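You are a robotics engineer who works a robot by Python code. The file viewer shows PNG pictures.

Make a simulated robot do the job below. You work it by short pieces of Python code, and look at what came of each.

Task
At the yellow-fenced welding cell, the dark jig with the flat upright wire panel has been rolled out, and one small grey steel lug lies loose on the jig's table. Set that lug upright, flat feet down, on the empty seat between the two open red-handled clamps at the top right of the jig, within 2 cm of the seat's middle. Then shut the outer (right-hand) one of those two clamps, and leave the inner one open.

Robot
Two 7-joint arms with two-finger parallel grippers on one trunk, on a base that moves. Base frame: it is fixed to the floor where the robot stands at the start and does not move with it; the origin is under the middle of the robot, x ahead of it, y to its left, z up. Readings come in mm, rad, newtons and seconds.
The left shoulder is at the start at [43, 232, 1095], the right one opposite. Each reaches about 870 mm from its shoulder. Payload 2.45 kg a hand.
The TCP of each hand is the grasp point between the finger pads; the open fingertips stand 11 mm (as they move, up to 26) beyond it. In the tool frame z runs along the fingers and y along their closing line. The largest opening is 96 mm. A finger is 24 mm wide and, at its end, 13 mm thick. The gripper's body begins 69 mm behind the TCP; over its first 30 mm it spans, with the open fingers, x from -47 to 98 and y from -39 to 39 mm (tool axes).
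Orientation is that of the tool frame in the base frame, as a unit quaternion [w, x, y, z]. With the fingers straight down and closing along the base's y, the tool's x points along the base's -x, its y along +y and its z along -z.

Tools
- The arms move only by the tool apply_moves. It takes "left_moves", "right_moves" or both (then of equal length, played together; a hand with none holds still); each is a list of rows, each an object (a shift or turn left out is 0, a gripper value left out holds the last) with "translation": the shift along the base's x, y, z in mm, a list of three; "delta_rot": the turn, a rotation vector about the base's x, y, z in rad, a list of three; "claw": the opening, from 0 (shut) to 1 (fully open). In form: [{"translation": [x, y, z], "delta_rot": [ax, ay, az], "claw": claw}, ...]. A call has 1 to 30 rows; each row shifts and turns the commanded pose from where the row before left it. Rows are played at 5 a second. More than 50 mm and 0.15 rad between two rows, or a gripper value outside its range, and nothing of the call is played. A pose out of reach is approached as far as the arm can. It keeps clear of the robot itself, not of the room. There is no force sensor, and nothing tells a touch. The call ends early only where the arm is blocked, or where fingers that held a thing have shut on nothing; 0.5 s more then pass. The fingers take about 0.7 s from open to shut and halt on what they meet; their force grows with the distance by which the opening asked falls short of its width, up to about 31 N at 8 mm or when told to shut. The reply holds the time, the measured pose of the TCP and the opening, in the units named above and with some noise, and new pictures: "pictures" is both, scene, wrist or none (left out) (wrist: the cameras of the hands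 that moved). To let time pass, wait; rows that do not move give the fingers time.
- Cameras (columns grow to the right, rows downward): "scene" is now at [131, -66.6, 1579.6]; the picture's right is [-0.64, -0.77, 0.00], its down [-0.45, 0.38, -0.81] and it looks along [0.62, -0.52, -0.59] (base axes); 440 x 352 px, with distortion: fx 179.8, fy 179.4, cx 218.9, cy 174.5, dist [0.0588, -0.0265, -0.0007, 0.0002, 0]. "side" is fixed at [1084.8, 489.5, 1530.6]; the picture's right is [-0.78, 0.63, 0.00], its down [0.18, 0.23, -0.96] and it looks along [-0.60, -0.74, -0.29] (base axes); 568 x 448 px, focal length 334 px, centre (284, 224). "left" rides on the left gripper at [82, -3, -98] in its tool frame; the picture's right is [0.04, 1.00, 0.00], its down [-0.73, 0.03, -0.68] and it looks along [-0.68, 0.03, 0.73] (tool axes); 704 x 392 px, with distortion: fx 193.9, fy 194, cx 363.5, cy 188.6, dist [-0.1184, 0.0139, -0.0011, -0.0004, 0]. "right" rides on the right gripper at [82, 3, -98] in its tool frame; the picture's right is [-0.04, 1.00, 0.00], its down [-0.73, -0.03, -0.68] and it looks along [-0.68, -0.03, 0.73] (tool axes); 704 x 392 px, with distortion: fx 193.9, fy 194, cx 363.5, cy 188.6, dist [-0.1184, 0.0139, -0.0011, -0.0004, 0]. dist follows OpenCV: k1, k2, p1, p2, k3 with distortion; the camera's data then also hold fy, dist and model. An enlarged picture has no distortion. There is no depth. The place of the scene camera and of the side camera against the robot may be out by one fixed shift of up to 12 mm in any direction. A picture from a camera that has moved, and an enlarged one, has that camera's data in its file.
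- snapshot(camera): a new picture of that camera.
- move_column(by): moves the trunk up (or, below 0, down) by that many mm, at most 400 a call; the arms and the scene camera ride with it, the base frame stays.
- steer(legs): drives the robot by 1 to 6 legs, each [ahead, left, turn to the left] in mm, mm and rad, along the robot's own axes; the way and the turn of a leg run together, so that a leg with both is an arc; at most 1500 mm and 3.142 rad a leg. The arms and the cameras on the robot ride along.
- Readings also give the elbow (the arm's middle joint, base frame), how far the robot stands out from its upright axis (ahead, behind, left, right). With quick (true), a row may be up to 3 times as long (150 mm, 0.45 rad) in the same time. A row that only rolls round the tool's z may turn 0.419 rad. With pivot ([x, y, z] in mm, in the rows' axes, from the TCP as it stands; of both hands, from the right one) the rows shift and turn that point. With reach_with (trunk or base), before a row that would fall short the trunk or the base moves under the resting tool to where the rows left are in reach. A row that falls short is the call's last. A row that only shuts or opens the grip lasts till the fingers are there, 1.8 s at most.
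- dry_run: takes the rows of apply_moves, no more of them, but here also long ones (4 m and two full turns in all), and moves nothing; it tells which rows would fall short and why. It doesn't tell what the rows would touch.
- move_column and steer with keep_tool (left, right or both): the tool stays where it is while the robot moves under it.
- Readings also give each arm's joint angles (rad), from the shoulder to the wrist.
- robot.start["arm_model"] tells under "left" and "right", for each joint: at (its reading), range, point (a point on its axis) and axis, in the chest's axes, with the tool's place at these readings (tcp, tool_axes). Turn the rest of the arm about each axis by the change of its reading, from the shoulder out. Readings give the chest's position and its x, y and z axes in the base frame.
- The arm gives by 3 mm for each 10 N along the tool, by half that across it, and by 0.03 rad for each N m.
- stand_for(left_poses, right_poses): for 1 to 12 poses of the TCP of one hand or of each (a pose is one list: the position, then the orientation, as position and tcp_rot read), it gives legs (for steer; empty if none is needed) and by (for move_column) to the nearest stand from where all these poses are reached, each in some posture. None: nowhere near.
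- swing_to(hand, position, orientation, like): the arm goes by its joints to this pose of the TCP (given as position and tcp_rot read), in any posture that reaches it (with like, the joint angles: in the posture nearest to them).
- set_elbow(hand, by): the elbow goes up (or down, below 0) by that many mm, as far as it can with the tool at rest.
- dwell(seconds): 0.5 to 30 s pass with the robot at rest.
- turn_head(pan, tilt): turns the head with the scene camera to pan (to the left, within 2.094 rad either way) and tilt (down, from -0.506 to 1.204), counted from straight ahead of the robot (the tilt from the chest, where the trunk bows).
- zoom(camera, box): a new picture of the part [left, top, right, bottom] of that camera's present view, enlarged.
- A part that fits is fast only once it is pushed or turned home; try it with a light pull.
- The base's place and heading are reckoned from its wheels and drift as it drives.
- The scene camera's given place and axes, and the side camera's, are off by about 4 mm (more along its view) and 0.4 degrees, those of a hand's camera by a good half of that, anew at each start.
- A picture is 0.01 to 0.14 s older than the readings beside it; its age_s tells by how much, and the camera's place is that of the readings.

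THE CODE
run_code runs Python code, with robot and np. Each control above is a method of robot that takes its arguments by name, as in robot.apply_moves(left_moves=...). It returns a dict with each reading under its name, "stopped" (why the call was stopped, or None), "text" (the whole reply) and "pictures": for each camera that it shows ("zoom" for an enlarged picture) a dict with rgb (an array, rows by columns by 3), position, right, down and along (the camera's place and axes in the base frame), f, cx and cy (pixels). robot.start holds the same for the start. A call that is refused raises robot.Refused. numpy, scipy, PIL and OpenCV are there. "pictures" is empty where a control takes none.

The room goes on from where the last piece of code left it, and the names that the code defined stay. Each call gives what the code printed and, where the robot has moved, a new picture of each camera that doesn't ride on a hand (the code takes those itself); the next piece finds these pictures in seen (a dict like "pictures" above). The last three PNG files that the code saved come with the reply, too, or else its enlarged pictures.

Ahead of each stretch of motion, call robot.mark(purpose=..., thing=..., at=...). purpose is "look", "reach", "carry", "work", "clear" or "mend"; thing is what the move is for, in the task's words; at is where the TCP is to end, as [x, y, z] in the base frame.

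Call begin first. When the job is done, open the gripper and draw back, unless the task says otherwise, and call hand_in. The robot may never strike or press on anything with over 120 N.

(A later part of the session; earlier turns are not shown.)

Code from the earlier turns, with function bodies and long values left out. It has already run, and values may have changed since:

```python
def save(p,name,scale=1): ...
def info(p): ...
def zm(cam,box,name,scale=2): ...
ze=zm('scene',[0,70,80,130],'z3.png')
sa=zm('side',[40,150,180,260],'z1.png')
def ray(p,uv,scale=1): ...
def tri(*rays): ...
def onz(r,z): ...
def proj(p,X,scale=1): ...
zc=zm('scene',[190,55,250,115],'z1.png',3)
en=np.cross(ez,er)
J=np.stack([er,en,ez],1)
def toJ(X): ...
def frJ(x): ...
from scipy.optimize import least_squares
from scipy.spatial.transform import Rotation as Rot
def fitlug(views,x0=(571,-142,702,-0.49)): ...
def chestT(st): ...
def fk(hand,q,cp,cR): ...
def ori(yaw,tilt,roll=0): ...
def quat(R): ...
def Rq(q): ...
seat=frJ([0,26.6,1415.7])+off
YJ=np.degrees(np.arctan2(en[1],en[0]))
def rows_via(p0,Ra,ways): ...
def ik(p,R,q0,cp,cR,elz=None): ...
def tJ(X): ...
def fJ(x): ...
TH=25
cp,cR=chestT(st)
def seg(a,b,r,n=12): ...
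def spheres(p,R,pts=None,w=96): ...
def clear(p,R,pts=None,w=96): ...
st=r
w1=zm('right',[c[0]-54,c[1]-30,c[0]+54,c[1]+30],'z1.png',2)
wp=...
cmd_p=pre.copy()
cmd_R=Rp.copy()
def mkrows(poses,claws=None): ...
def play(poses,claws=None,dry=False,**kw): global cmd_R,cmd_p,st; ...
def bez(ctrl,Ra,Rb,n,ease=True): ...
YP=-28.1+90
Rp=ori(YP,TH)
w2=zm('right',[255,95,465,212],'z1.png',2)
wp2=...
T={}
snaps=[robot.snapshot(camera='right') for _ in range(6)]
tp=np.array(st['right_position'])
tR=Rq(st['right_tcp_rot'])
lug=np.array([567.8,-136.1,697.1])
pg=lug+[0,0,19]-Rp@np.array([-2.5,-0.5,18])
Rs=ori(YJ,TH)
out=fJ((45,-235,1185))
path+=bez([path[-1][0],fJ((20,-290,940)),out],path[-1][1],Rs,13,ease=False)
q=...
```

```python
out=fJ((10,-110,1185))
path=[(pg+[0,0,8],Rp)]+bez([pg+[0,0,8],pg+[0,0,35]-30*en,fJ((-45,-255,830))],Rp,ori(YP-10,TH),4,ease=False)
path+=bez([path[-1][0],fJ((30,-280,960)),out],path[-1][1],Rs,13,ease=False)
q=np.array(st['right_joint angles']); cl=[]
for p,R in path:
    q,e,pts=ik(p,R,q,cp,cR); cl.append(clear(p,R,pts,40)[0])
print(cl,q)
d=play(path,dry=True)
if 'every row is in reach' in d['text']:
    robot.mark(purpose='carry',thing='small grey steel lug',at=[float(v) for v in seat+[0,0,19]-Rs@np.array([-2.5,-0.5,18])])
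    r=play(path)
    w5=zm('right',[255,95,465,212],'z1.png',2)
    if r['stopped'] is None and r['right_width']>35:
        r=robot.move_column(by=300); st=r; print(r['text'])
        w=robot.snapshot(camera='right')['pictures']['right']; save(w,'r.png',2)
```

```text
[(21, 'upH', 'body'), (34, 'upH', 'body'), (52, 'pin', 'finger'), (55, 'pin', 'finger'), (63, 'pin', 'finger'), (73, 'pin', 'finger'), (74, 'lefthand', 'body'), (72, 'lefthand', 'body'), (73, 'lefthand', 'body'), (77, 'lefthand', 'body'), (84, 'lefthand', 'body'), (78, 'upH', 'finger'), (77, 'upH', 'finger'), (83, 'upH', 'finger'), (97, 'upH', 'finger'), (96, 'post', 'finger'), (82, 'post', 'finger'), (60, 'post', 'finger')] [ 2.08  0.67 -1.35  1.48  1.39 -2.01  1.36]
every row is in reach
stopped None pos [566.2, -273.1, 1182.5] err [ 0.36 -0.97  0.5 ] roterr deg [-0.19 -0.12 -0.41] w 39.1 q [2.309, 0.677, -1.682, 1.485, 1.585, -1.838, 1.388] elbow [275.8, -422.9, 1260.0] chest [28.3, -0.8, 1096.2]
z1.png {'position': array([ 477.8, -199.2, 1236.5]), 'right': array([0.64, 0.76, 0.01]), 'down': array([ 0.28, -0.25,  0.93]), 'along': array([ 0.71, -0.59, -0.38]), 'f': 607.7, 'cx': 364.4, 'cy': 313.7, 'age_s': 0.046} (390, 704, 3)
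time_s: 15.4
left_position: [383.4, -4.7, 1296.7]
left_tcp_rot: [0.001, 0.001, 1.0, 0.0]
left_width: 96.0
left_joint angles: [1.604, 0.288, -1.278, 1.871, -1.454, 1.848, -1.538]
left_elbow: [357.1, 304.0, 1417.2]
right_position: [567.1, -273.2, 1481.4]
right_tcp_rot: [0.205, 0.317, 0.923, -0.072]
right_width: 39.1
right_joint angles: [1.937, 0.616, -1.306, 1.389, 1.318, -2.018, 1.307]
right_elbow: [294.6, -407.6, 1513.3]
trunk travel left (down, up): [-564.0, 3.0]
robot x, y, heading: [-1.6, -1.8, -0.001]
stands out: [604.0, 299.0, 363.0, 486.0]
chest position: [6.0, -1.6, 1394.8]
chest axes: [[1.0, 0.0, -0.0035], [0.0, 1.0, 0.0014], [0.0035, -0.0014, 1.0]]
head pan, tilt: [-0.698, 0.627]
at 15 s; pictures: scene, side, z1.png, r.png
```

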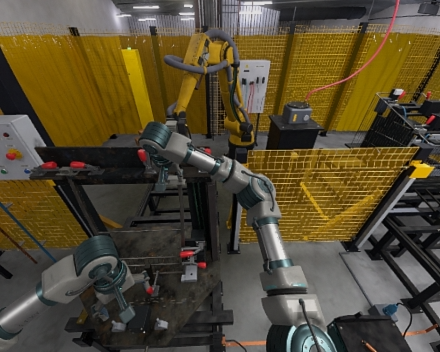

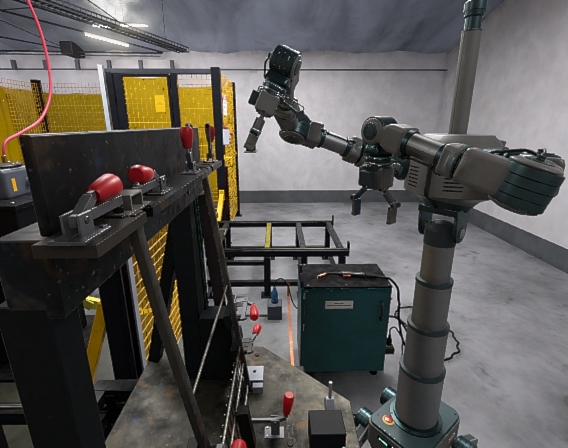

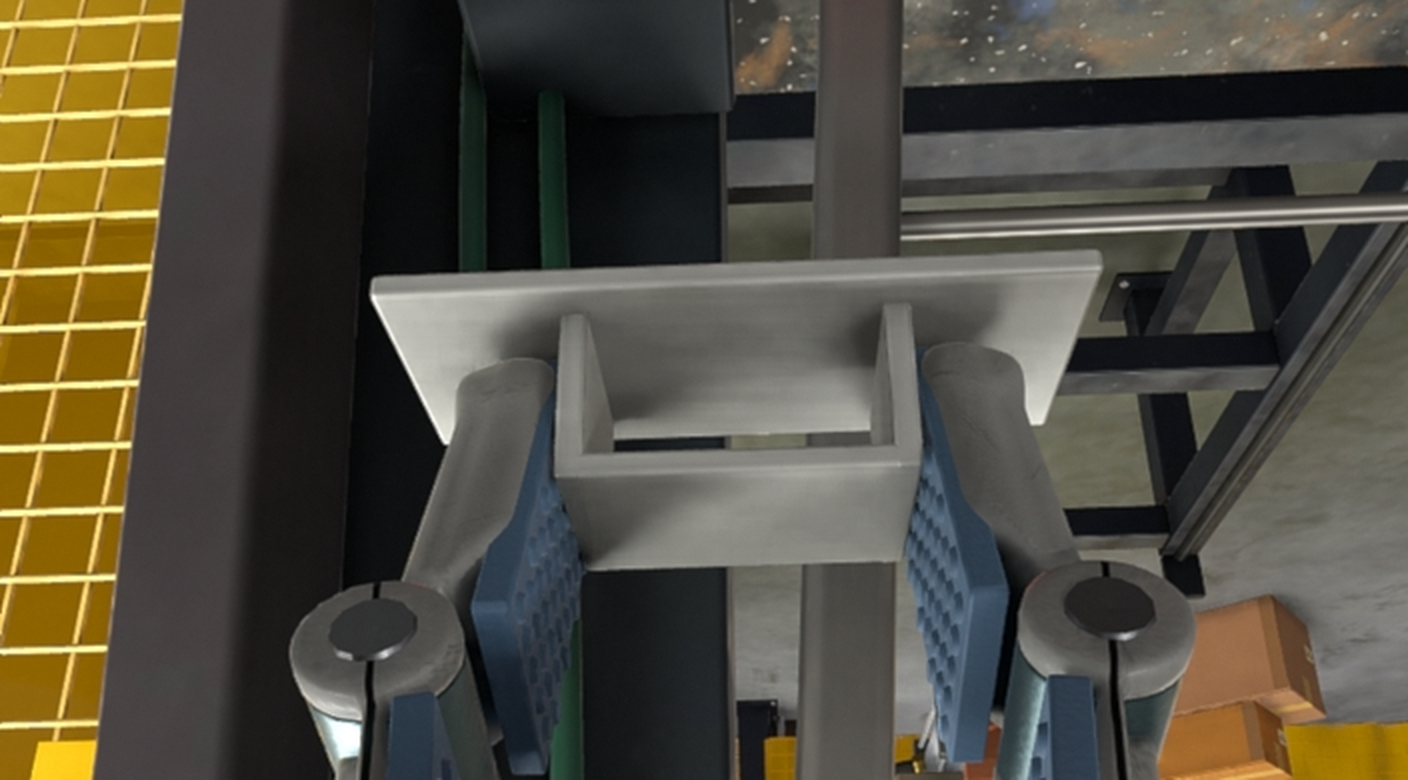

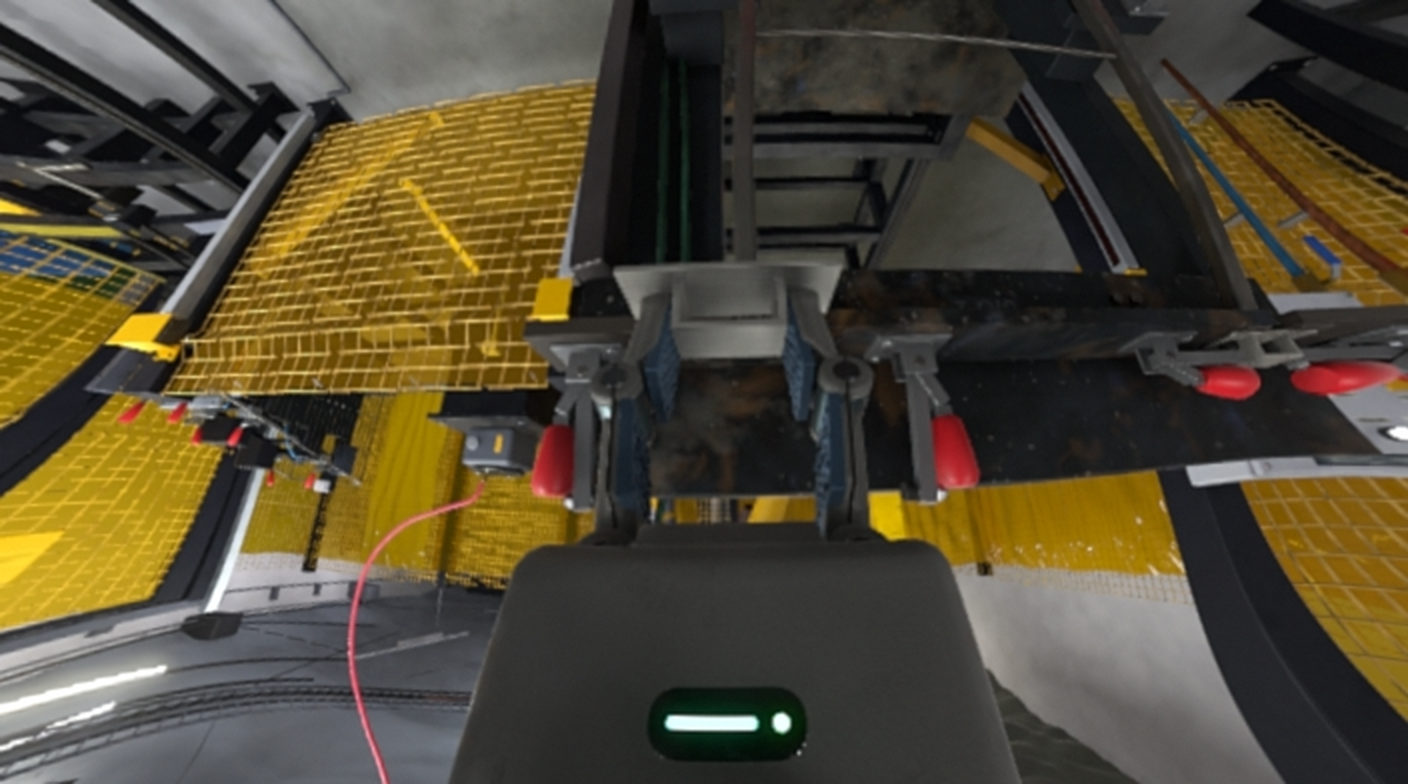

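```python
cp,cR=chestT(st)
print(np.degrees(Rot.from_matrix(Rq(st['right_tcp_rot'])@Rs.T).as_rotvec()))
cmd_p=np.array([566.2,-272.6,1481.4])
def zavg(cam,box,name,scale=2,n=8):
    z=robot.zoom(camera=cam,box=box)['pictures']['zoom']
    ps_=[robot.snapshot(camera=cam)['pictures'][cam] for _ in range(n)]+[z]
    print(name,'pos std',np.std([p['position'] for p in ps_],0))
    z=dict(z)
    for k in ['position','right','down','along']: z[k]=np.mean([p[k] for p in ps_],0)
    save(z,name,scale); return z
h1=zavg('right',[245,150,335,200],'z1.png')
h2=zavg('right',[400,145,490,195],'z2.png')
s3=zm('side',[180,115,270,185],'z3.png',2)
ps=seat+[0,0,19]-Rs@np.array([-2.5,-0.5,18]); print(ps)
play([(ps+[0,0,20]-20*en,Rs),(ps+[0,0,10],Rs),(ps,Rs)],dry=True)
```

```text
[-0.2   0.02 -0.17]
z1.png pos std [0. 0. 0.]
z2.png pos std [0. 0. 0.]
z3.png {'position': array([1084.8,  489.5, 1530.6]), 'right': array([-0.78,  0.63,  0.  ]), 'down': array([ 0.18,  0.23, -0.96]), 'along': array([-0.6 , -0.74, -0.29]), 'f': 2108.8, 'cx': 656.4, 'cy': 691.0, 'age_s': 0.109} (448, 568, 3)
[ 672.44 -341.45 1446.96]
every row is in reach
at 15 s; pictures: scene, side, z1.png, z2.png, z3.png
```

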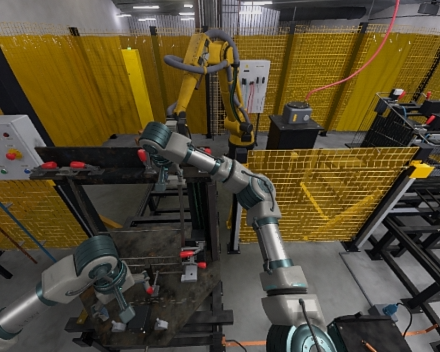

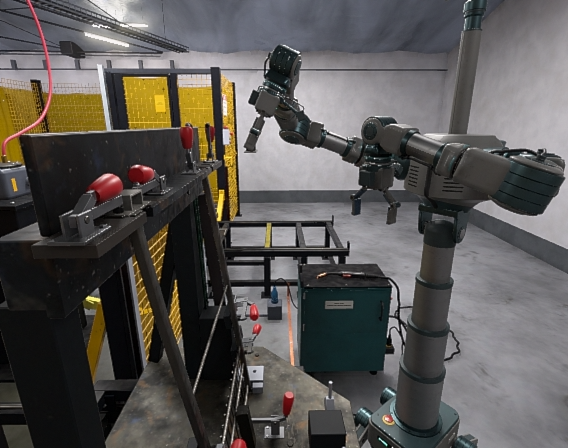

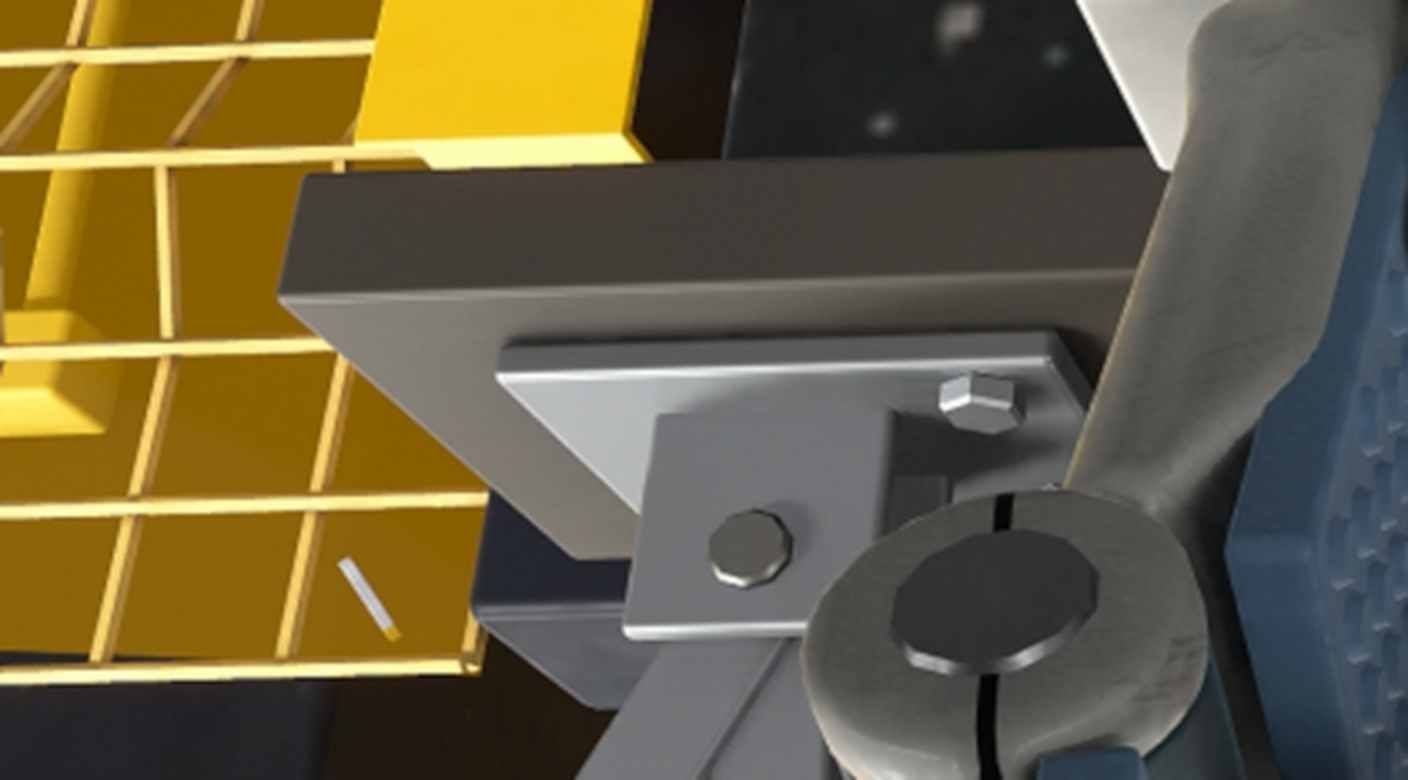

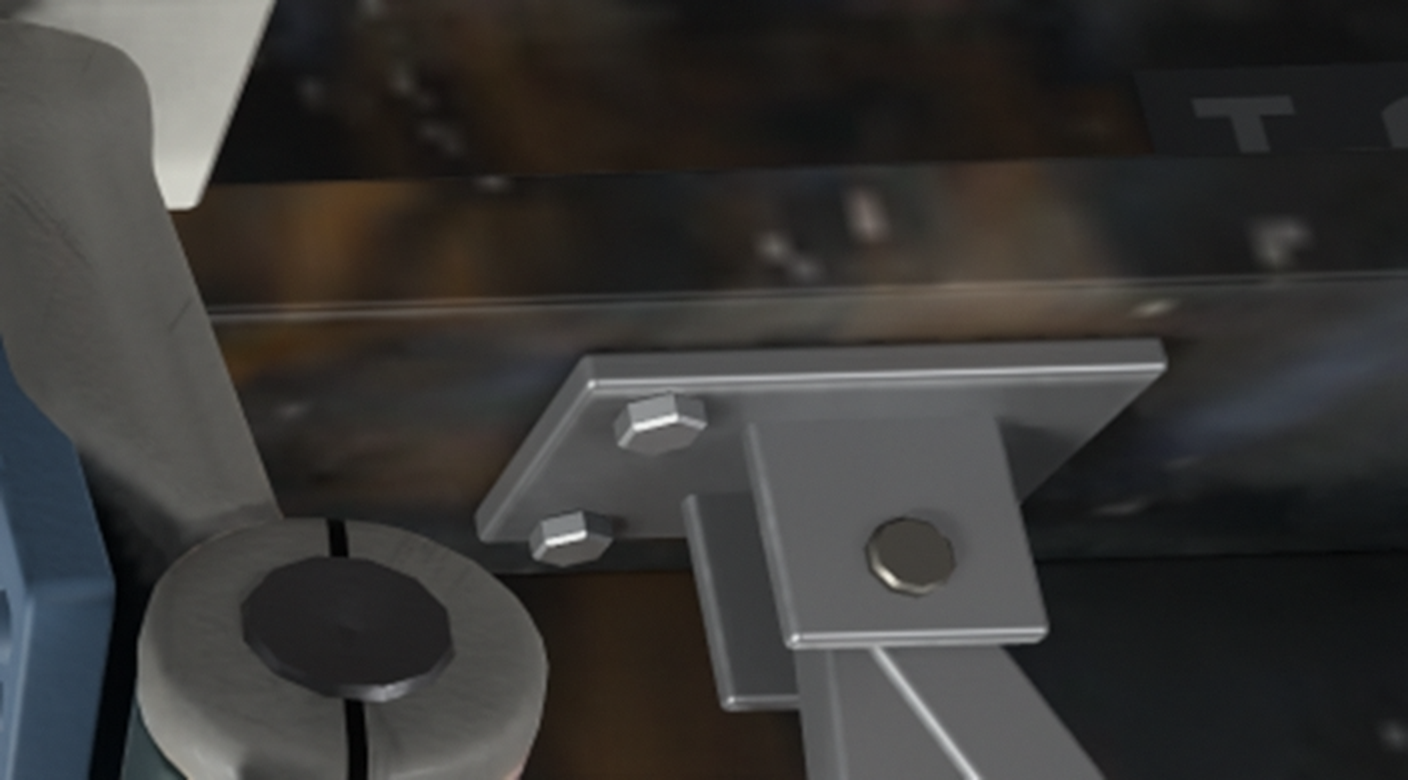

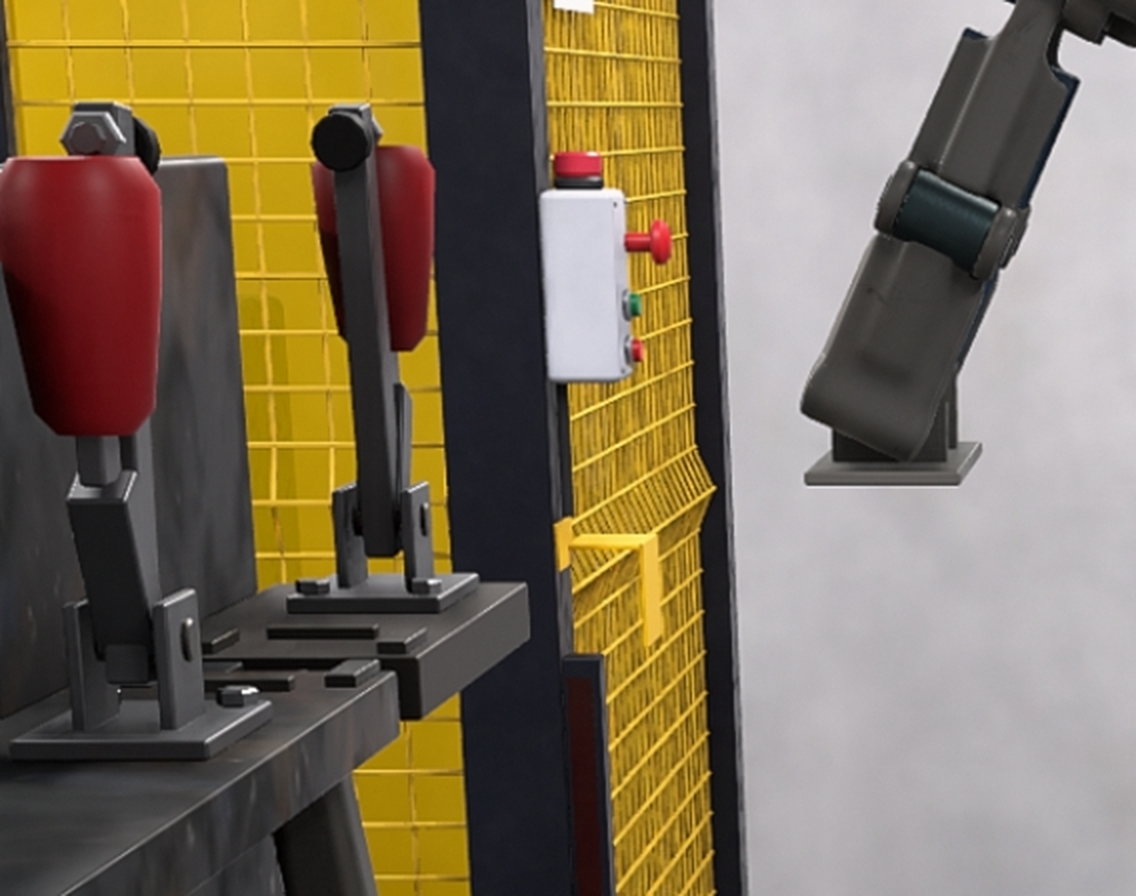

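```python
def fitjig(obs,x0=(0,0,0,0)):
    def f(x):
        R=Rot.from_rotvec([0,0,x[3]]).as_matrix(); r=[]
        for p,uv,Xj in obs:
            X=seat+x[:3]+R@(fJ(Xj)-seat); r+=list(proj(p,X,2)[0]-uv)
        return r
    s=least_squares(f,x0); return seat+s.x[:3],np.degrees(s.x[3]),np.sqrt(np.mean(s.fun**2))
obs=[(h1,(279,299),(160.4,0,1415.5)),(h1,(496,377),(144.1,8.8,1419.5)),(h1,(1050,358),(89.8,8.8,1419.5)),(h1,(747,546),(119.9,16.2,1435.2)),
     (h2,(590,384),(-89.8,8.8,1419.5)),(h2,(1167,366),(-144.1,8.8,1419.5)),(h2,(914,553),(-119.9,16.2,1435.2))]
S,dy,e=fitjig(obs); print('seat',S,dy,e,S-seat)
w6=zm('right',[255,95,465,212],'z1.png',2)
lp6={'FR':(370,297),'NR':(1103,267),'NL':(1044,425),'FL':(444,445),'tFR':(555,476),'tNR':(922,464),'tNL':(903,562),'tFL':(586,572)}
Lh,ly,e=fitlug([(w6,lp6,2)],(575,-280,1447,np.radians(YJ-90))); print('lug',Lh,ly-(YJ-90),e)
print('shift in J',(S-Lh)@J)
# side camera check
xl=((Lh-S)@J)[0]
for n,uv,x in [('near front top',(961,474),xl-40),('near back top',(805,474),xl-40),('far front top',(982,442),xl+40)]:
    o,d=ray(s3,uv,2); o=toJ(o); d=d@J; print(n,o+d*(x-o[0])/d[0])
```

```text
seat [ 685.15 -350.75 1406.94] -0.11181356679051564 2.6909382549991383 [ 5.22 -2.86 -5.76]
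z1.png {'position': array([ 477.4, -200.1, 1534.6]), 'right': array([0.64, 0.77, 0.01]), 'down': array([ 0.28, -0.25,  0.93]), 'along': array([ 0.71, -0.59, -0.38]), 'f': 607.7, 'cx': 364.4, 'cy': 313.7, 'age_s': 0.044} (390, 704, 3)
lug [ 574.25 -278.67 1446.55] 0.14874330749333353 1.1841397549224641
shift in J [-10.95 131.82 -39.61]
near front top [ -29.05 -120.88 1457.17]
near back top [ -29.05  -89.09 1457.23]
far front top [  50.95 -120.82 1457.47]
at 15 s; pictures: z1.png
```

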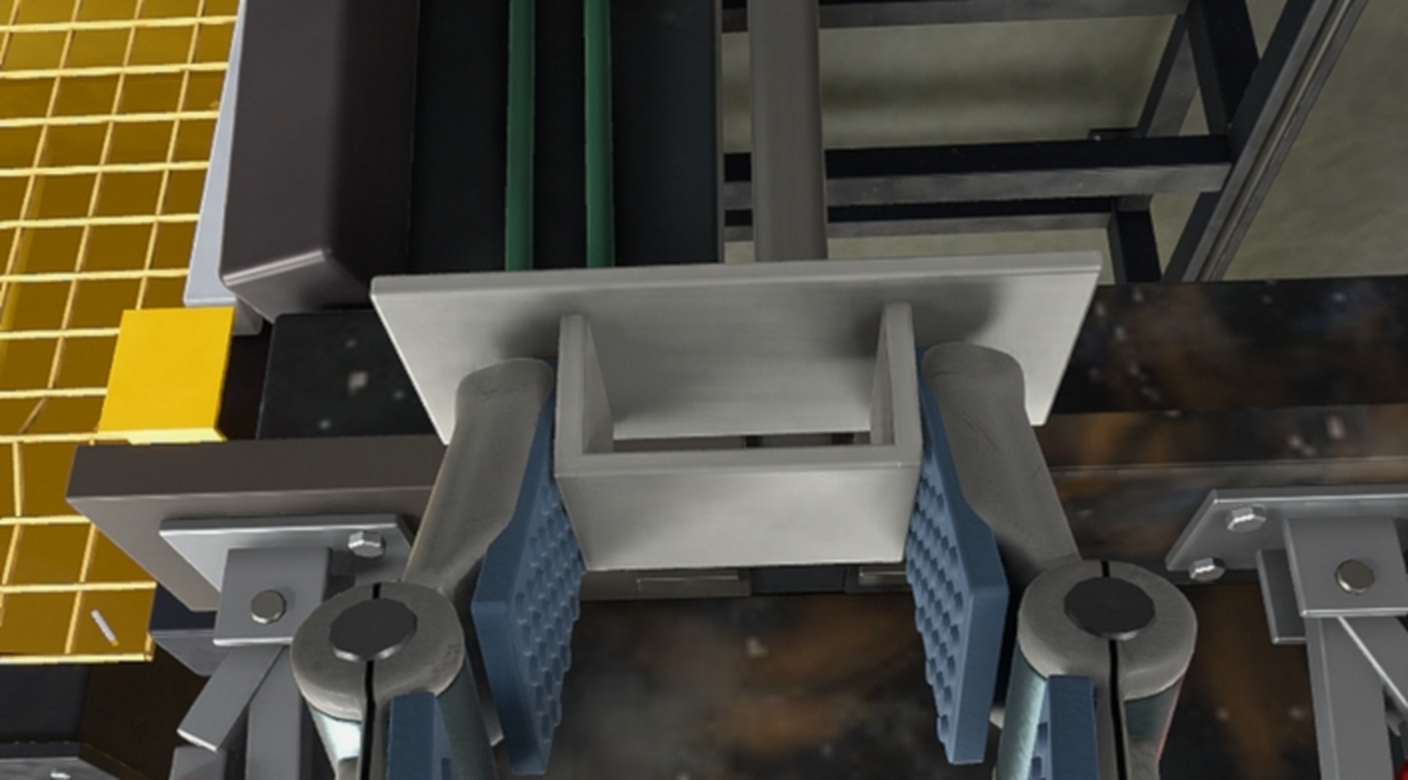

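```python
ps=cmd_p+J@np.array([-10.9,131.7,-39.0])
robot.mark(purpose='carry',thing='small grey steel lug',at=[float(v) for v in ps])
path=bez([cmd_p,ps+[0,0,36]-15*en,ps+[0,0,9]],cmd_R,Rs,8)
r=play(path)
w7=zm('right',[255,95,465,212],'z1.png',2)
s4=zm('side',[180,152,228,184],'z2.png',2)
```

```text
stopped None pos [675.7, -345.8, 1451.6] err [-1.28 -1.14  0.2 ] roterr deg [-0.13 -0.12 -0.14] w 39.1 q [1.943, 0.469, -1.494, 0.798, 1.265, -1.721, 0.911] elbow [315.3, -360.2, 1515.0] chest [6.5, -1.8, 1395.2]
z1.png {'position': array([ 586.2, -272.9, 1505. ]), 'right': array([0.64, 0.77, 0.01]), 'down': array([ 0.28, -0.25,  0.93]), 'along': array([ 0.71, -0.59, -0.38]), 'f': 607.7, 'cx': 364.4, 'cy': 313.7, 'age_s': 0.048} (390, 704, 3)
z2.png {'position': array([1084.8,  489.5, 1530.6]), 'right': array([-0.78,  0.63,  0.  ]), 'down': array([ 0.18,  0.23, -0.96]), 'along': array([-0.6 , -0.74, -0.29]), 'f': 3954.0, 'cx': 1230.7, 'cy': 886.7, 'age_s': 0.079} (448, 568, 3)
at 18 s; pictures: scene, side, z1.png, z2.png
```

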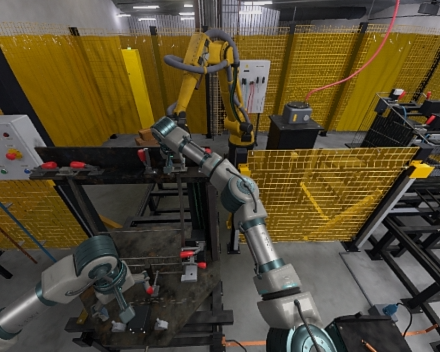

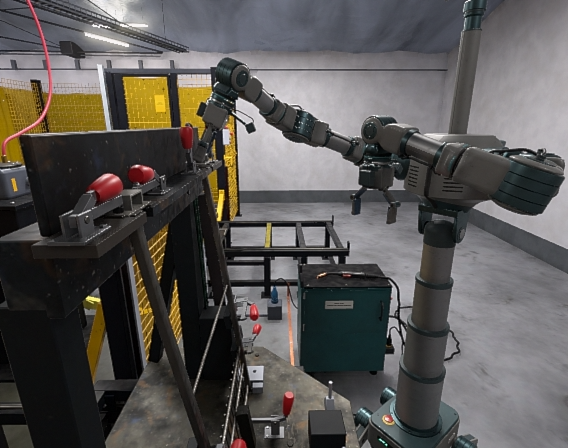

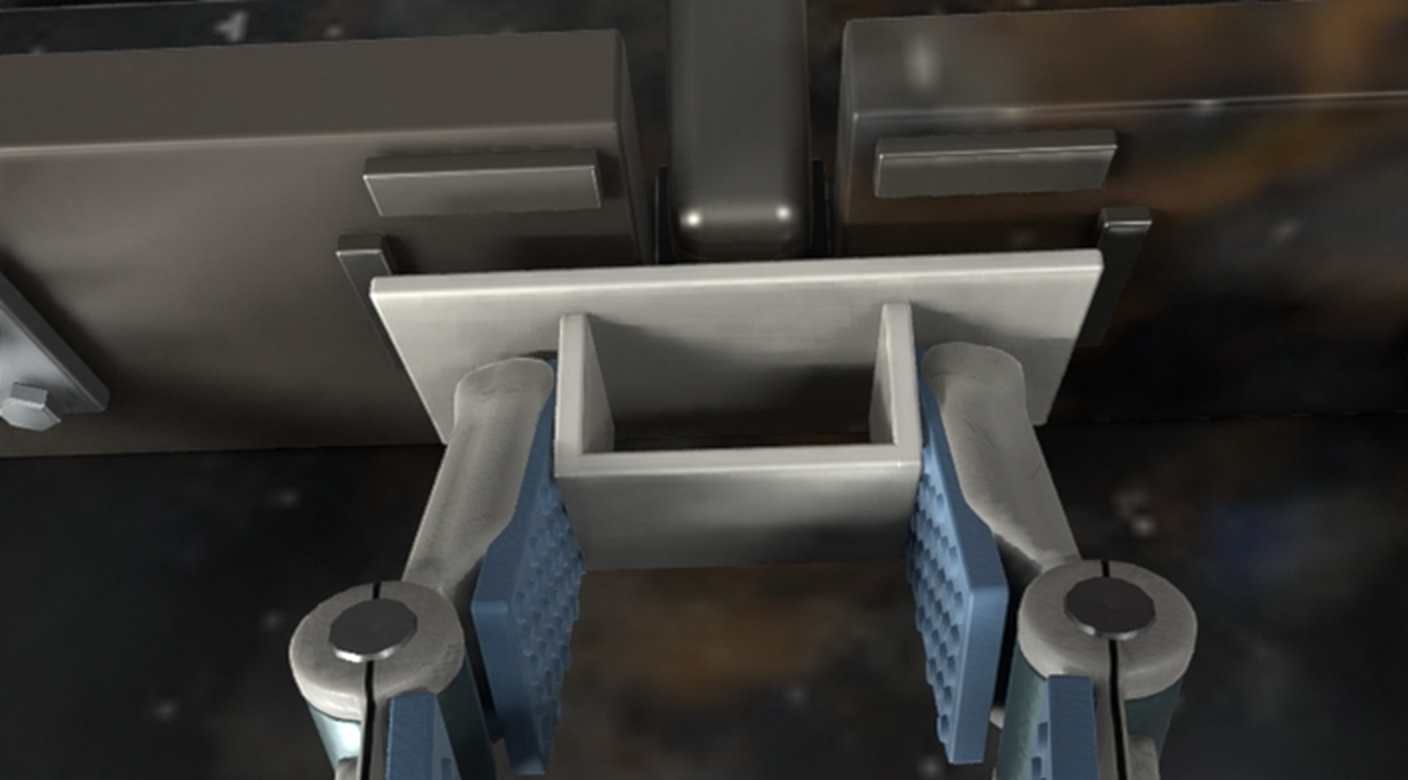

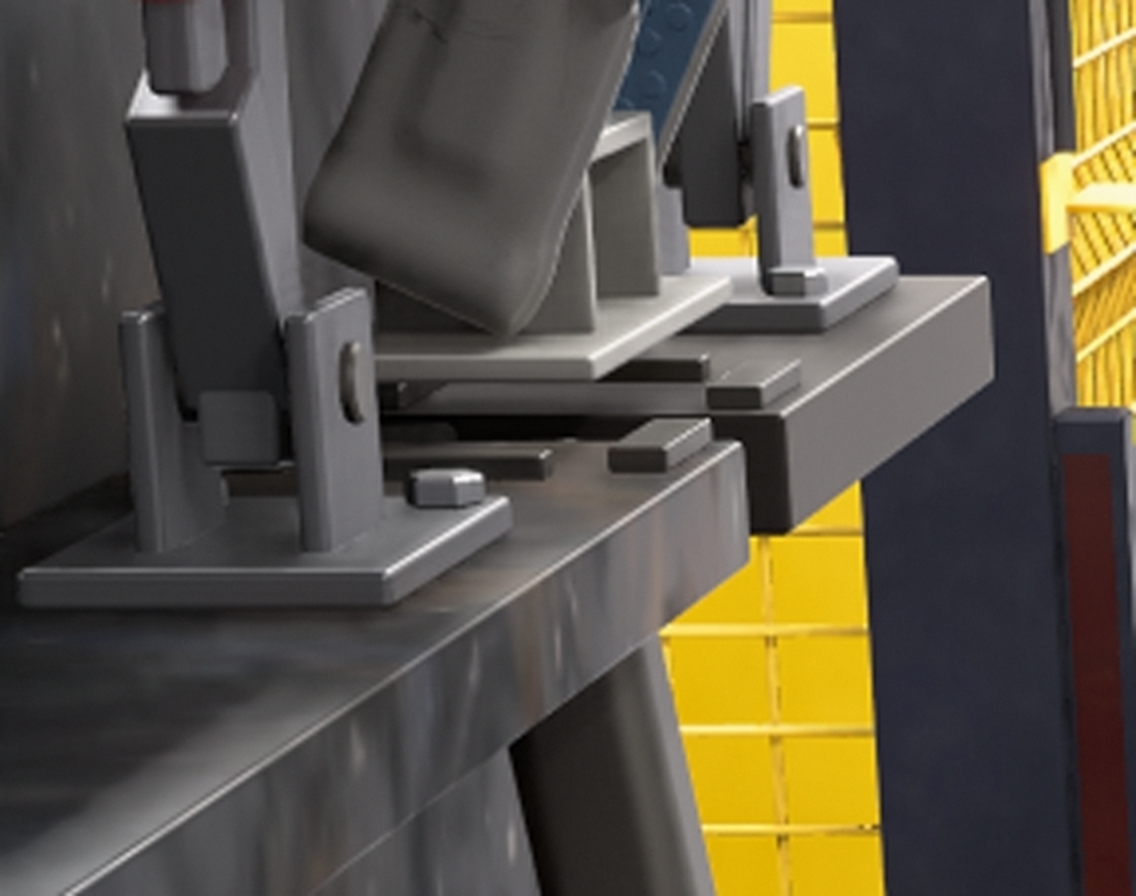

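```python
obs=[(w7,(362,176),(40.3,2.9,1418.6)),(w7,(599,165),(15.2,2.9,1418.6)),(w7,(877,154),(-15.2,2.9,1418.6)),(w7,(1118,145),(-40.3,2.9,1418.6)),
     (w7,(335,253),(47.3,14.6,1418.6)),(w7,(1152,221),(-47.3,14.6,1418.6)),(w7,(620,122),(12.3,0,1415.7)),(w7,(851,114),(-12.3,0,1415.7))]
S2,dy,e=fitjig(obs); print('seat',S2,dy,e)
Lh,ly,e=fitlug([(w7,lp6,2)],(685,-350,1417,np.radians(YJ-90))); print('lug',Lh,ly-(YJ-90),e)
print('shift in J',(S2-Lh)@J)
for uv in [(384,251),(1106,223),(382,217),(602,208),(875,197),(1102,188)]: print(uv,(onz(ray(w7,uv,2),S2[2]+2.9)-S2)@J)
xl=((Lh-S2)@J)[0]
for n,uv,x in [('near front top',(592,361),xl-40),('near front bot',(593,380),xl-40),('far front top',(731,277),xl+40)]:
    o,d=ray(s4,uv,2); o=toJ(o); d=d@J; print(n,o+d*(x-o[0])/d[0])
```

```text
seat [ 683.99 -350.96 1406.96] 0.0012872444680727061 1.7045726911212296
lug [ 683.11 -351.28 1416.86] 0.15790518596193692 1.1373695559829218
shift in J [-0.8  0.5 -9.9]
(384, 251) [ 41.75 -11.52   2.9 ]
(1106, 223) [-42.07 -11.63   2.9 ]
(382, 217) [ 40.24 -17.22   2.9 ]
(602, 208) [ 15.32 -17.29   2.9 ]
(875, 197) [-15.18 -17.36   2.9 ]
(1102, 188) [-40.21 -17.39   2.9 ]
near front top [ -39.2    10.29 1427.37]
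near front bot [ -39.2    10.32 1425.33]
far front top [  40.8    10.29 1427.67]
at 18 s; pictures: none, as the robot has not moved
```

```python
ps=cmd_p+J@np.array([-0.8,0.5,-9.8])
robot.mark(purpose='carry',thing='small grey steel lug',at=[float(v) for v in ps])
r=play([(ps+[0,0,5],Rs),(ps+[0,0,2],Rs),(ps,Rs)])
w8=zm('right',[255,95,465,212],'z1.png',2)
s5=zm('side',[180,152,228,184],'z2.png',2)
```

```text
stopped None pos [677.6, -345.5, 1441.1] err [-0.26 -1.17 -0.5 ] roterr deg [-0.09 -0.01 -0.15] w 39.1 q [1.927, 0.478, -1.492, 0.813, 1.262, -1.712, 0.922] elbow [317.2, -363.0, 1510.0] chest [6.4, -1.9, 1395.2]
z1.png {'position': array([ 588.7, -271.5, 1495.4]), 'right': array([0.64, 0.77, 0.02]), 'down': array([ 0.28, -0.25,  0.93]), 'along': array([ 0.71, -0.59, -0.38]), 'f': 607.7, 'cx': 364.4, 'cy': 313.7, 'age_s': 0.046} (390, 704, 3)
z2.png {'position': array([1084.8,  489.5, 1530.6]), 'right': array([-0.78,  0.63,  0.  ]), 'down': array([ 0.18,  0.23, -0.96]), 'along': array([-0.6 , -0.74, -0.29]), 'f': 3954.0, 'cx': 1230.7, 'cy': 886.7, 'age_s': 0.11} (448, 568, 3)
at 19 s; pictures: scene, side, z1.png, z2.png
```

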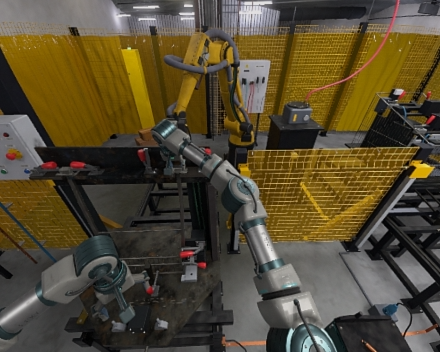

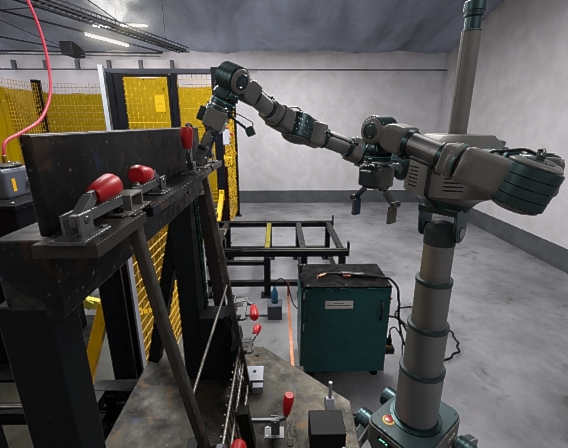

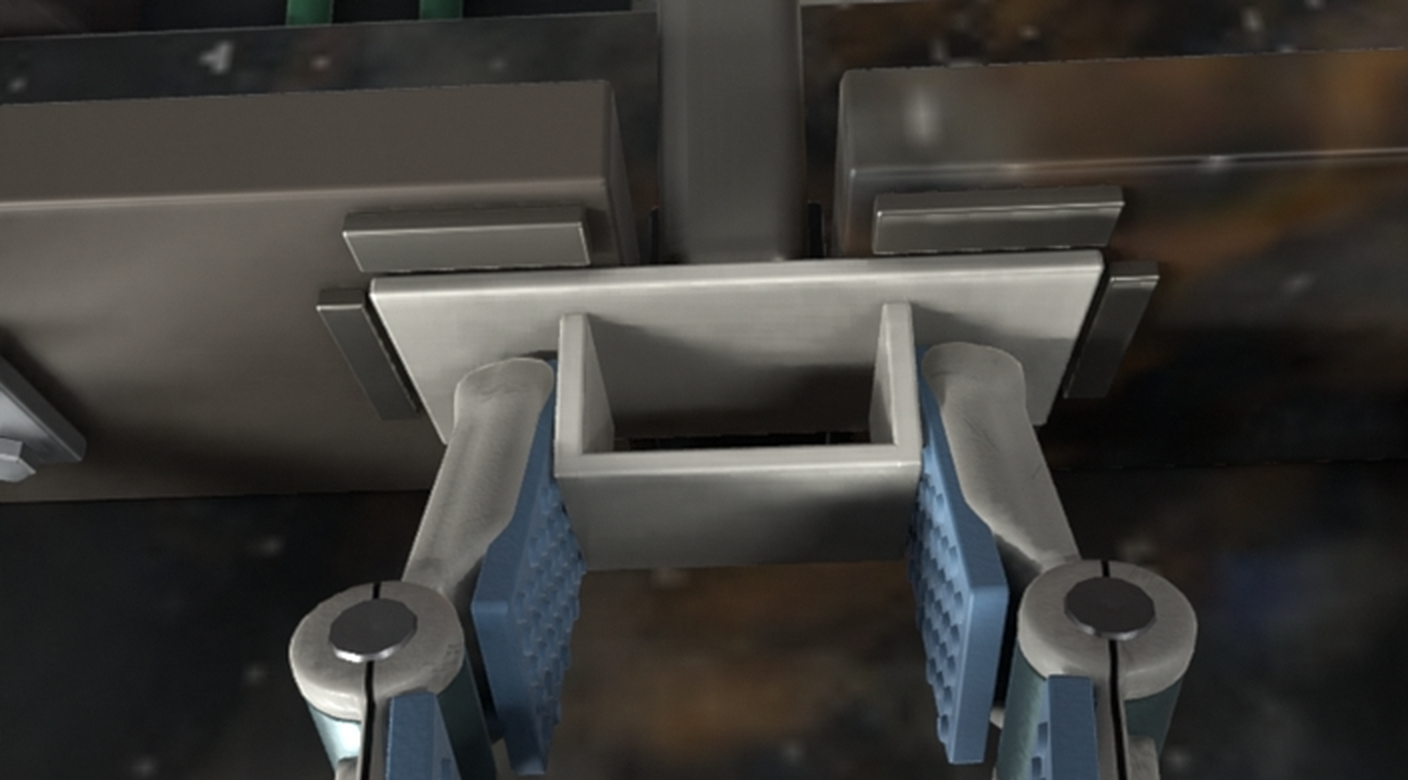

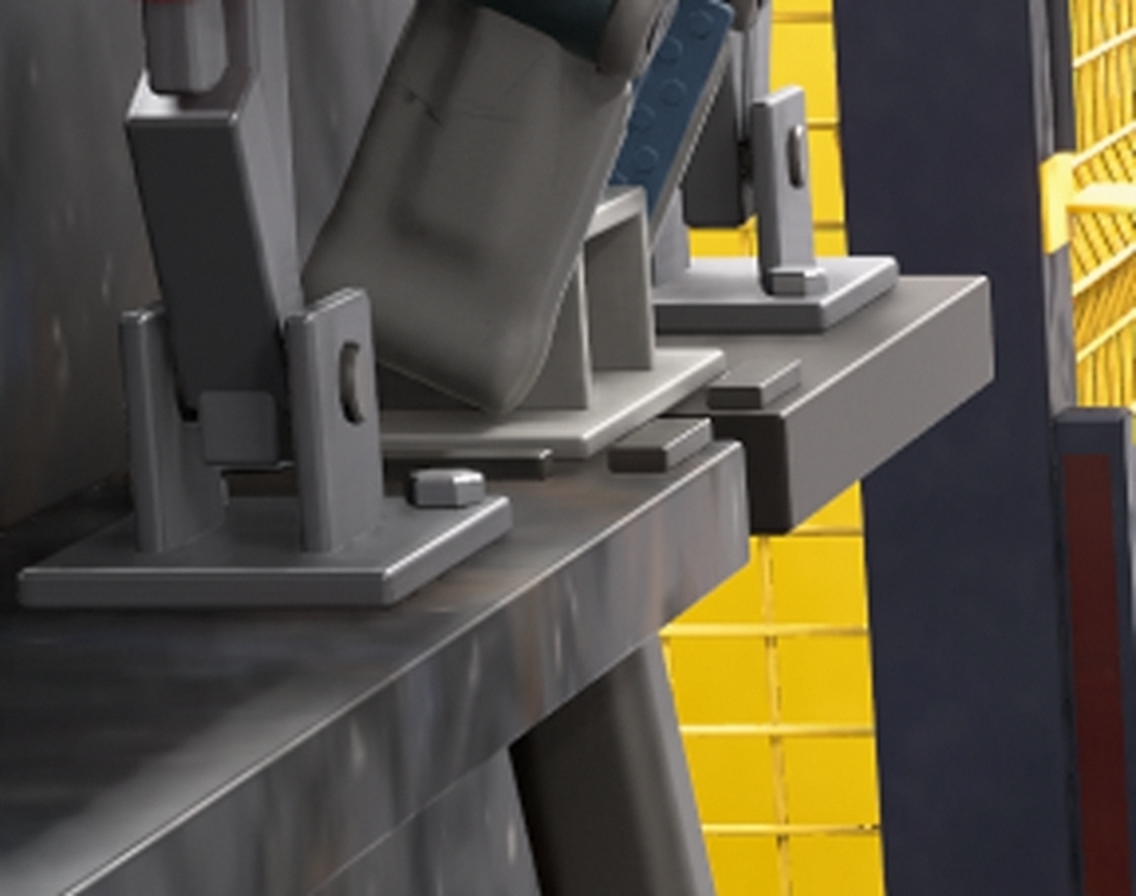

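```python
offK=cmd_p-frJ([0,20.5,1448.3]); print('offK',offK)
def fK(x): return frJ(x)+offK
def tK(X): return toJ(np.array(X)-offK)
def ony(r,y):
    o,d=r; o=toJ(o); d=d@J; return o+d*(y-o[1])/d[1]
pv=ony(ray(zc,(531,757),3),16.2); print('pivot',pv)
for n,uv,y in [('top r',(681,179),26.5),('top l',(546,179),26.5),('wide r',(701,220),26.5),('wide l',(524,222),26.5),('low r',(673,476),26.5),('low l',(549,478),26.5),('bot r',(648,505),26.5),('arm l top',(435,119),22.3),('arm l bot',(494,700),22.3),('pad',(378,172),26.5)]:
    print(n,(ony(ray(zc,uv,3),y)-pv)[[0,2]])
pv2=ony(ray(ze,(645,332),2),16.2); print('pivot closed',pv2)
for n,uv,y in [('arm top l',(303,305),22.3),('arm top r',(575,303),22.3),('arm bot l',(330,349),22.3),('arm bot r',(612,347),22.3),('handle top',(322,184),26.5),('handle low top',(485,215),26.5)]:
    print(n,(ony(ray(ze,uv,2),y)-pv2)[[0,2]])
o,d=ray(sa,(779,206),2); o=toJ(o); d=d@J; print('closed end centre',o+d*(pv2[0]-85-o[0])/d[0]-pv2)
```

```text
offK [-4.75  3.83 -6.7 ]
pivot [ 119.73   16.2  1435.81]
top r [26.21 86.63]
top l [ 4.21 86.69]
wide r [29.55 80.82]
wide l [ 0.51 80.63]
low r [25.2  42.86]
low l [ 4.01 42.67]
bot r [20.93 38.38]
arm l top [-13.46  95.41]
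arm l bot [-6.28  8.1 ]
pad [-23.03  87.75]
pivot closed [-344.49   16.2  1436.64]
arm top l [-93.69   6.51]
arm top r [-19.85   6.42]
arm bot l [-93.26  -5.24]
arm bot r [-15.74  -5.4 ]
handle top [-74.16  36.48]
handle low top [-35.39  28.44]
closed end centre [-85.     9.73  22.02]
at 19 s; pictures: none, as the robot has not moved
```

```python
PV=np.array([119.7,26.4,1435.5])
def cframe(phi):
    a=np.radians(phi); return np.array([-np.cos(a),0,np.sin(a)]),np.array([np.sin(a),0,np.cos(a)])
def clamp_pts(phi,arm=True):
    u,v=cframe(phi); ey=np.array([0,1.,0]); out=[]
    for uu in np.linspace(37,85,33):
        r_=np.interp(uu,[37,41.5,79,85],[6.5,10.6,14.5,11]); vc=np.interp(uu,[41.5,85],[18,22.2])
        for b in np.linspace(0,2*np.pi,36,endpoint=False): out.append(PV+uu*u+(vc+r_*np.cos(b))*v+r_*np.sin(b)*ey)
    if arm:
        for uu in np.linspace(0,96,20):
            for vv in (-6,6):
                for yy in (-4.5,4.5): out.append(PV+uu*u+vv*v+yy*ey)
        for vv in (-16,-9,12):
            for b in np.linspace(0,2*np.pi,8,endpoint=False): out.append(PV+(88+6.5*np.cos(b))*u+vv*v+6.5*np.sin(b)*ey)
    return np.array(out)
def sdbox(Q,lo,hi,r):
    c=(np.array(lo)+hi)/2; h=(np.array(hi)-lo)/2-r; d=np.abs(Q-c)-h
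    return np.linalg.norm(np.maximum(d,0),axis=1)+np.minimum(d.max(1),0)-r
def gaps(tj,R,pts,w=0):
    Q=(pts-tj)@(J.T@R)
    return {'finger':sdbox(Q,[-12,-13-w/2,-15],[12,13+w/2,25.5],3).min(),'knuckle':sdbox(Q,[-15,-max(22+w/2,26),-70],[15,max(22+w/2,26),-12],6).min(),'body':sdbox(Q,[-47,-40,-200],[102,40,-69],4).min()}
Rk=ori(YJ,30)
def contact(phi,extra=0):
    u,v=cframe(phi); ue=np.interp(phi,[0,85.3],[76,67]); ye=np.interp(phi,[0,85.3],[20.5,25])
    best=None
    for vv in np.arange(50,20,-0.1):
        E=PV+ue*u+vv*v; E[1]=ye
        t=E+np.array([12,0,0])-25*(J.T@Rk)[:,2]
        if best is None: pts=clamp_pts(phi,False)
        best=t
        if gaps(t,Rk,pts)['finger']<=0: break
    return best-extra*v
wall=np.array([[x,62,z] for x in np.linspace(-100,146,30) for z in np.linspace(1416,1519,20)])
phis=[85.3,79,71,62,53,44,35,27,20,14,9,5,2,0]
CT={ph:contact(ph) for ph in phis}
for ph in phis: print(ph,CT[ph],{k:round(v,1) for k,v in gaps(CT[ph],Rk,clamp_pts(ph)).items()},'wall',round(min(gaps(CT[ph],Rk,wall).values()),1))
start=CT[85.3]+[11,0,0]
t0=tK(cmd_p); t1=t0-28*(J.T@Rs)[:,2]
way=[(t0+(t1-t0)*0.4,Rs),(t1,Rs)]+bez([t1,t1+[5,-75,35],start+[25,-120,0],start],Rs,Rk,12)
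claws=[0.58,0.58,0.58,0.4,0.2,0.0]+[0.0]*8
for (t,R),c in zip(way,claws): print(t,round(min(gaps(t,R,clamp_pts(85.3),56 if t[0]<110 else 0).values()),1))
play([(fK(t),R) for t,R in way]+[(fK(CT[ph]),Rk) for ph in phis],dry=True)
```

```text
85.3 [ 162.19   12.5  1526.88] {'finger': np.float64(-0.0), 'knuckle': np.float64(18.0), 'body': np.float64(70.0)} wall 28.1
79 [ 153.05   12.17 1530.23] {'finger': np.float64(-0.0), 'knuckle': np.float64(19.7), 'body': np.float64(73.9)} wall 27.8
71 [ 141.92   11.75 1533.13] {'finger': np.float64(-0.0), 'knuckle': np.float64(21.9), 'body': np.float64(78.7)} wall 28.2
62 [ 129.29   11.27 1534.53] {'finger': np.float64(-0.1), 'knuckle': np.float64(24.4), 'body': np.float64(81.2)} wall 28.7
53 [ 116.4    10.8  1533.78] {'finger': np.float64(-0.1), 'knuckle': np.float64(26.8), 'body': np.float64(83.6)} wall 29.2
44 [ 103.92   10.32 1531.11] {'finger': np.float64(-0.1), 'knuckle': np.float64(29.3), 'body': np.float64(86.1)} wall 29.7
35 [  91.91    9.85 1526.39] {'finger': np.float64(-0.0), 'knuckle': np.float64(31.7), 'body': np.float64(88.5)} wall 30.2
27 [  81.96    9.42 1520.65] {'finger': np.float64(-0.0), 'knuckle': np.float64(33.2), 'body': np.float64(90.2)} wall 30.6
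20 [  73.93    9.06 1514.47] {'finger': np.float64(-0.0), 'knuckle': np.float64(34.2), 'body': np.float64(91.2)} wall 31.0
14 [  67.66    8.74 1508.36] {'finger': np.float64(-0.0), 'knuckle': np.float64(35.0), 'body': np.float64(92.0)} wall 31.2
9 [  62.92    8.47 1502.67] {'finger': np.float64(-0.0), 'knuckle': np.float64(35.6), 'body': np.float64(92.6)} wall 31.5
5 [  59.5     8.26 1497.9 ] {'finger': np.float64(-0.1), 'knuckle': np.float64(36.0), 'body': np.float64(93.0)} wall 31.7
2 [  57.16    8.11 1494.17] {'finger': np.float64(-0.1), 'knuckle': np.float64(36.4), 'body': np.float64(93.4)} wall 31.9
0 [  55.7     8.   1491.65] {'finger': np.float64(-0.0), 'knuckle': np.float64(36.6), 'body': np.float64(93.6)} wall 32.0
[   0.     15.77 1458.45] 50.8
[   0.      8.67 1473.68] 50.8
[   2.21   -2.64 1478.95] 52.4
[   9.28  -16.72 1485.58] 52.7
[  22.93  -31.78 1492.91] 54.1
[  43.44  -45.78 1500.33] 54.0
[  69.35  -56.64 1507.3 ] 55.0
[  97.84  -62.54 1513.4 ] 54.7
[ 125.37  -62.16 1518.39] 53.6
[ 148.52  -55.03 1522.12] 46.1
[ 164.82  -41.74 1524.64] 36.3
[ 173.44  -24.05 1526.09] 25.7
[ 175.37   -4.78 1526.74] 16.0
[ 173.19   12.5  1526.88] 11.0
every row is in reach
at 19 s; pictures: scene, side
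```

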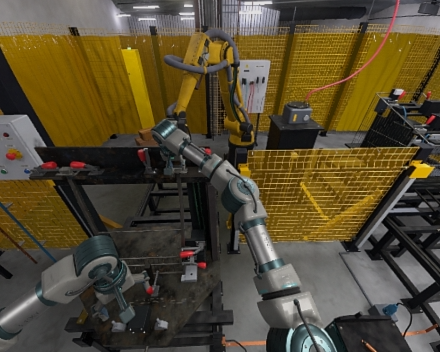

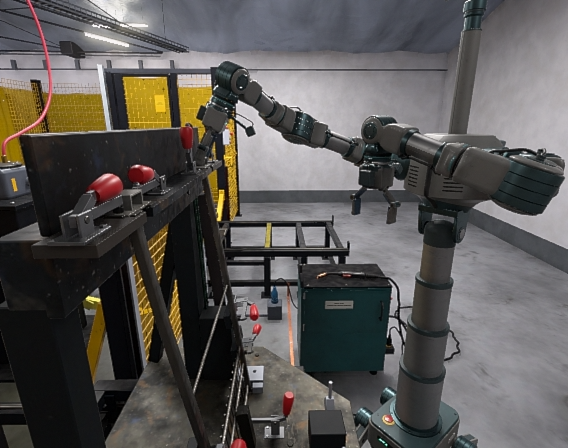

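```python
robot.mark(purpose='clear',thing='small grey steel lug',at=[float(v) for v in fK(t1)])
r=play([(cmd_p,cmd_R)]+[(fK(t),R) for t,R in way[:2]],[0.58,0.58,0.58])
if r['stopped'] is None and r['right_width']>50:
    robot.mark(purpose='reach',thing='outer (right-hand) red-handled clamp',at=[float(v) for v in fK(start)])
    r=play([(fK(t),R) for t,R in way[2:]],[0.58,0.45,0.3,0.15]+[0.0]*8)
w=robot.snapshot(camera='right')['pictures']['right']; save(w,'r.png',2)
w9=zm('right',[275,70,525,210],'z1.png',2)
s6=zm('side',[165,100,255,180],'z2.png',2)
```

```text
stopped None pos [668.1, -338.4, 1469.5] err [-0.41 -1.32  2.52] roterr deg [-0.03  0.08 -0.26] w 55.3 q [1.965, 0.463, -1.475, 0.805, 1.262, -1.761, 0.916] elbow [312.8, -358.5, 1525.9] chest [6.5, -1.6, 1395.2]
stopped None pos [563.8, -478.8, 1519.7] err [-1.65 -2.48 -0.48] roterr deg [ 0.22  0.26 -0.14] w 0.0 q [2.173, 0.89, -1.592, 1.204, 1.328, -1.805, 0.852] elbow [219.8, -483.1, 1531.1] chest [5.1, -3.1, 1395.3]
z1.png {'position': array([ 472.4, -402.6, 1563.1]), 'right': array([0.64, 0.77, 0.02]), 'down': array([ 0.22, -0.21,  0.95]), 'along': array([ 0.74, -0.61, -0.3 ]), 'f': 469.0, 'cx': 239.4, 'cy': 332.9, 'age_s': 0.019} (390, 704, 3)
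z2.png {'position': array([1084.8,  489.5, 1530.6]), 'right': array([-0.78,  0.63,  0.  ]), 'down': array([ 0.18,  0.23, -0.96]), 'along': array([-0.6 , -0.74, -0.29]), 'f': 1871.2, 'cx': 698.4, 'cy': 694.4, 'age_s': 0.084} (448, 568, 3)
at 24 s; pictures: scene, side, r.png, z1.png, z2.png
```

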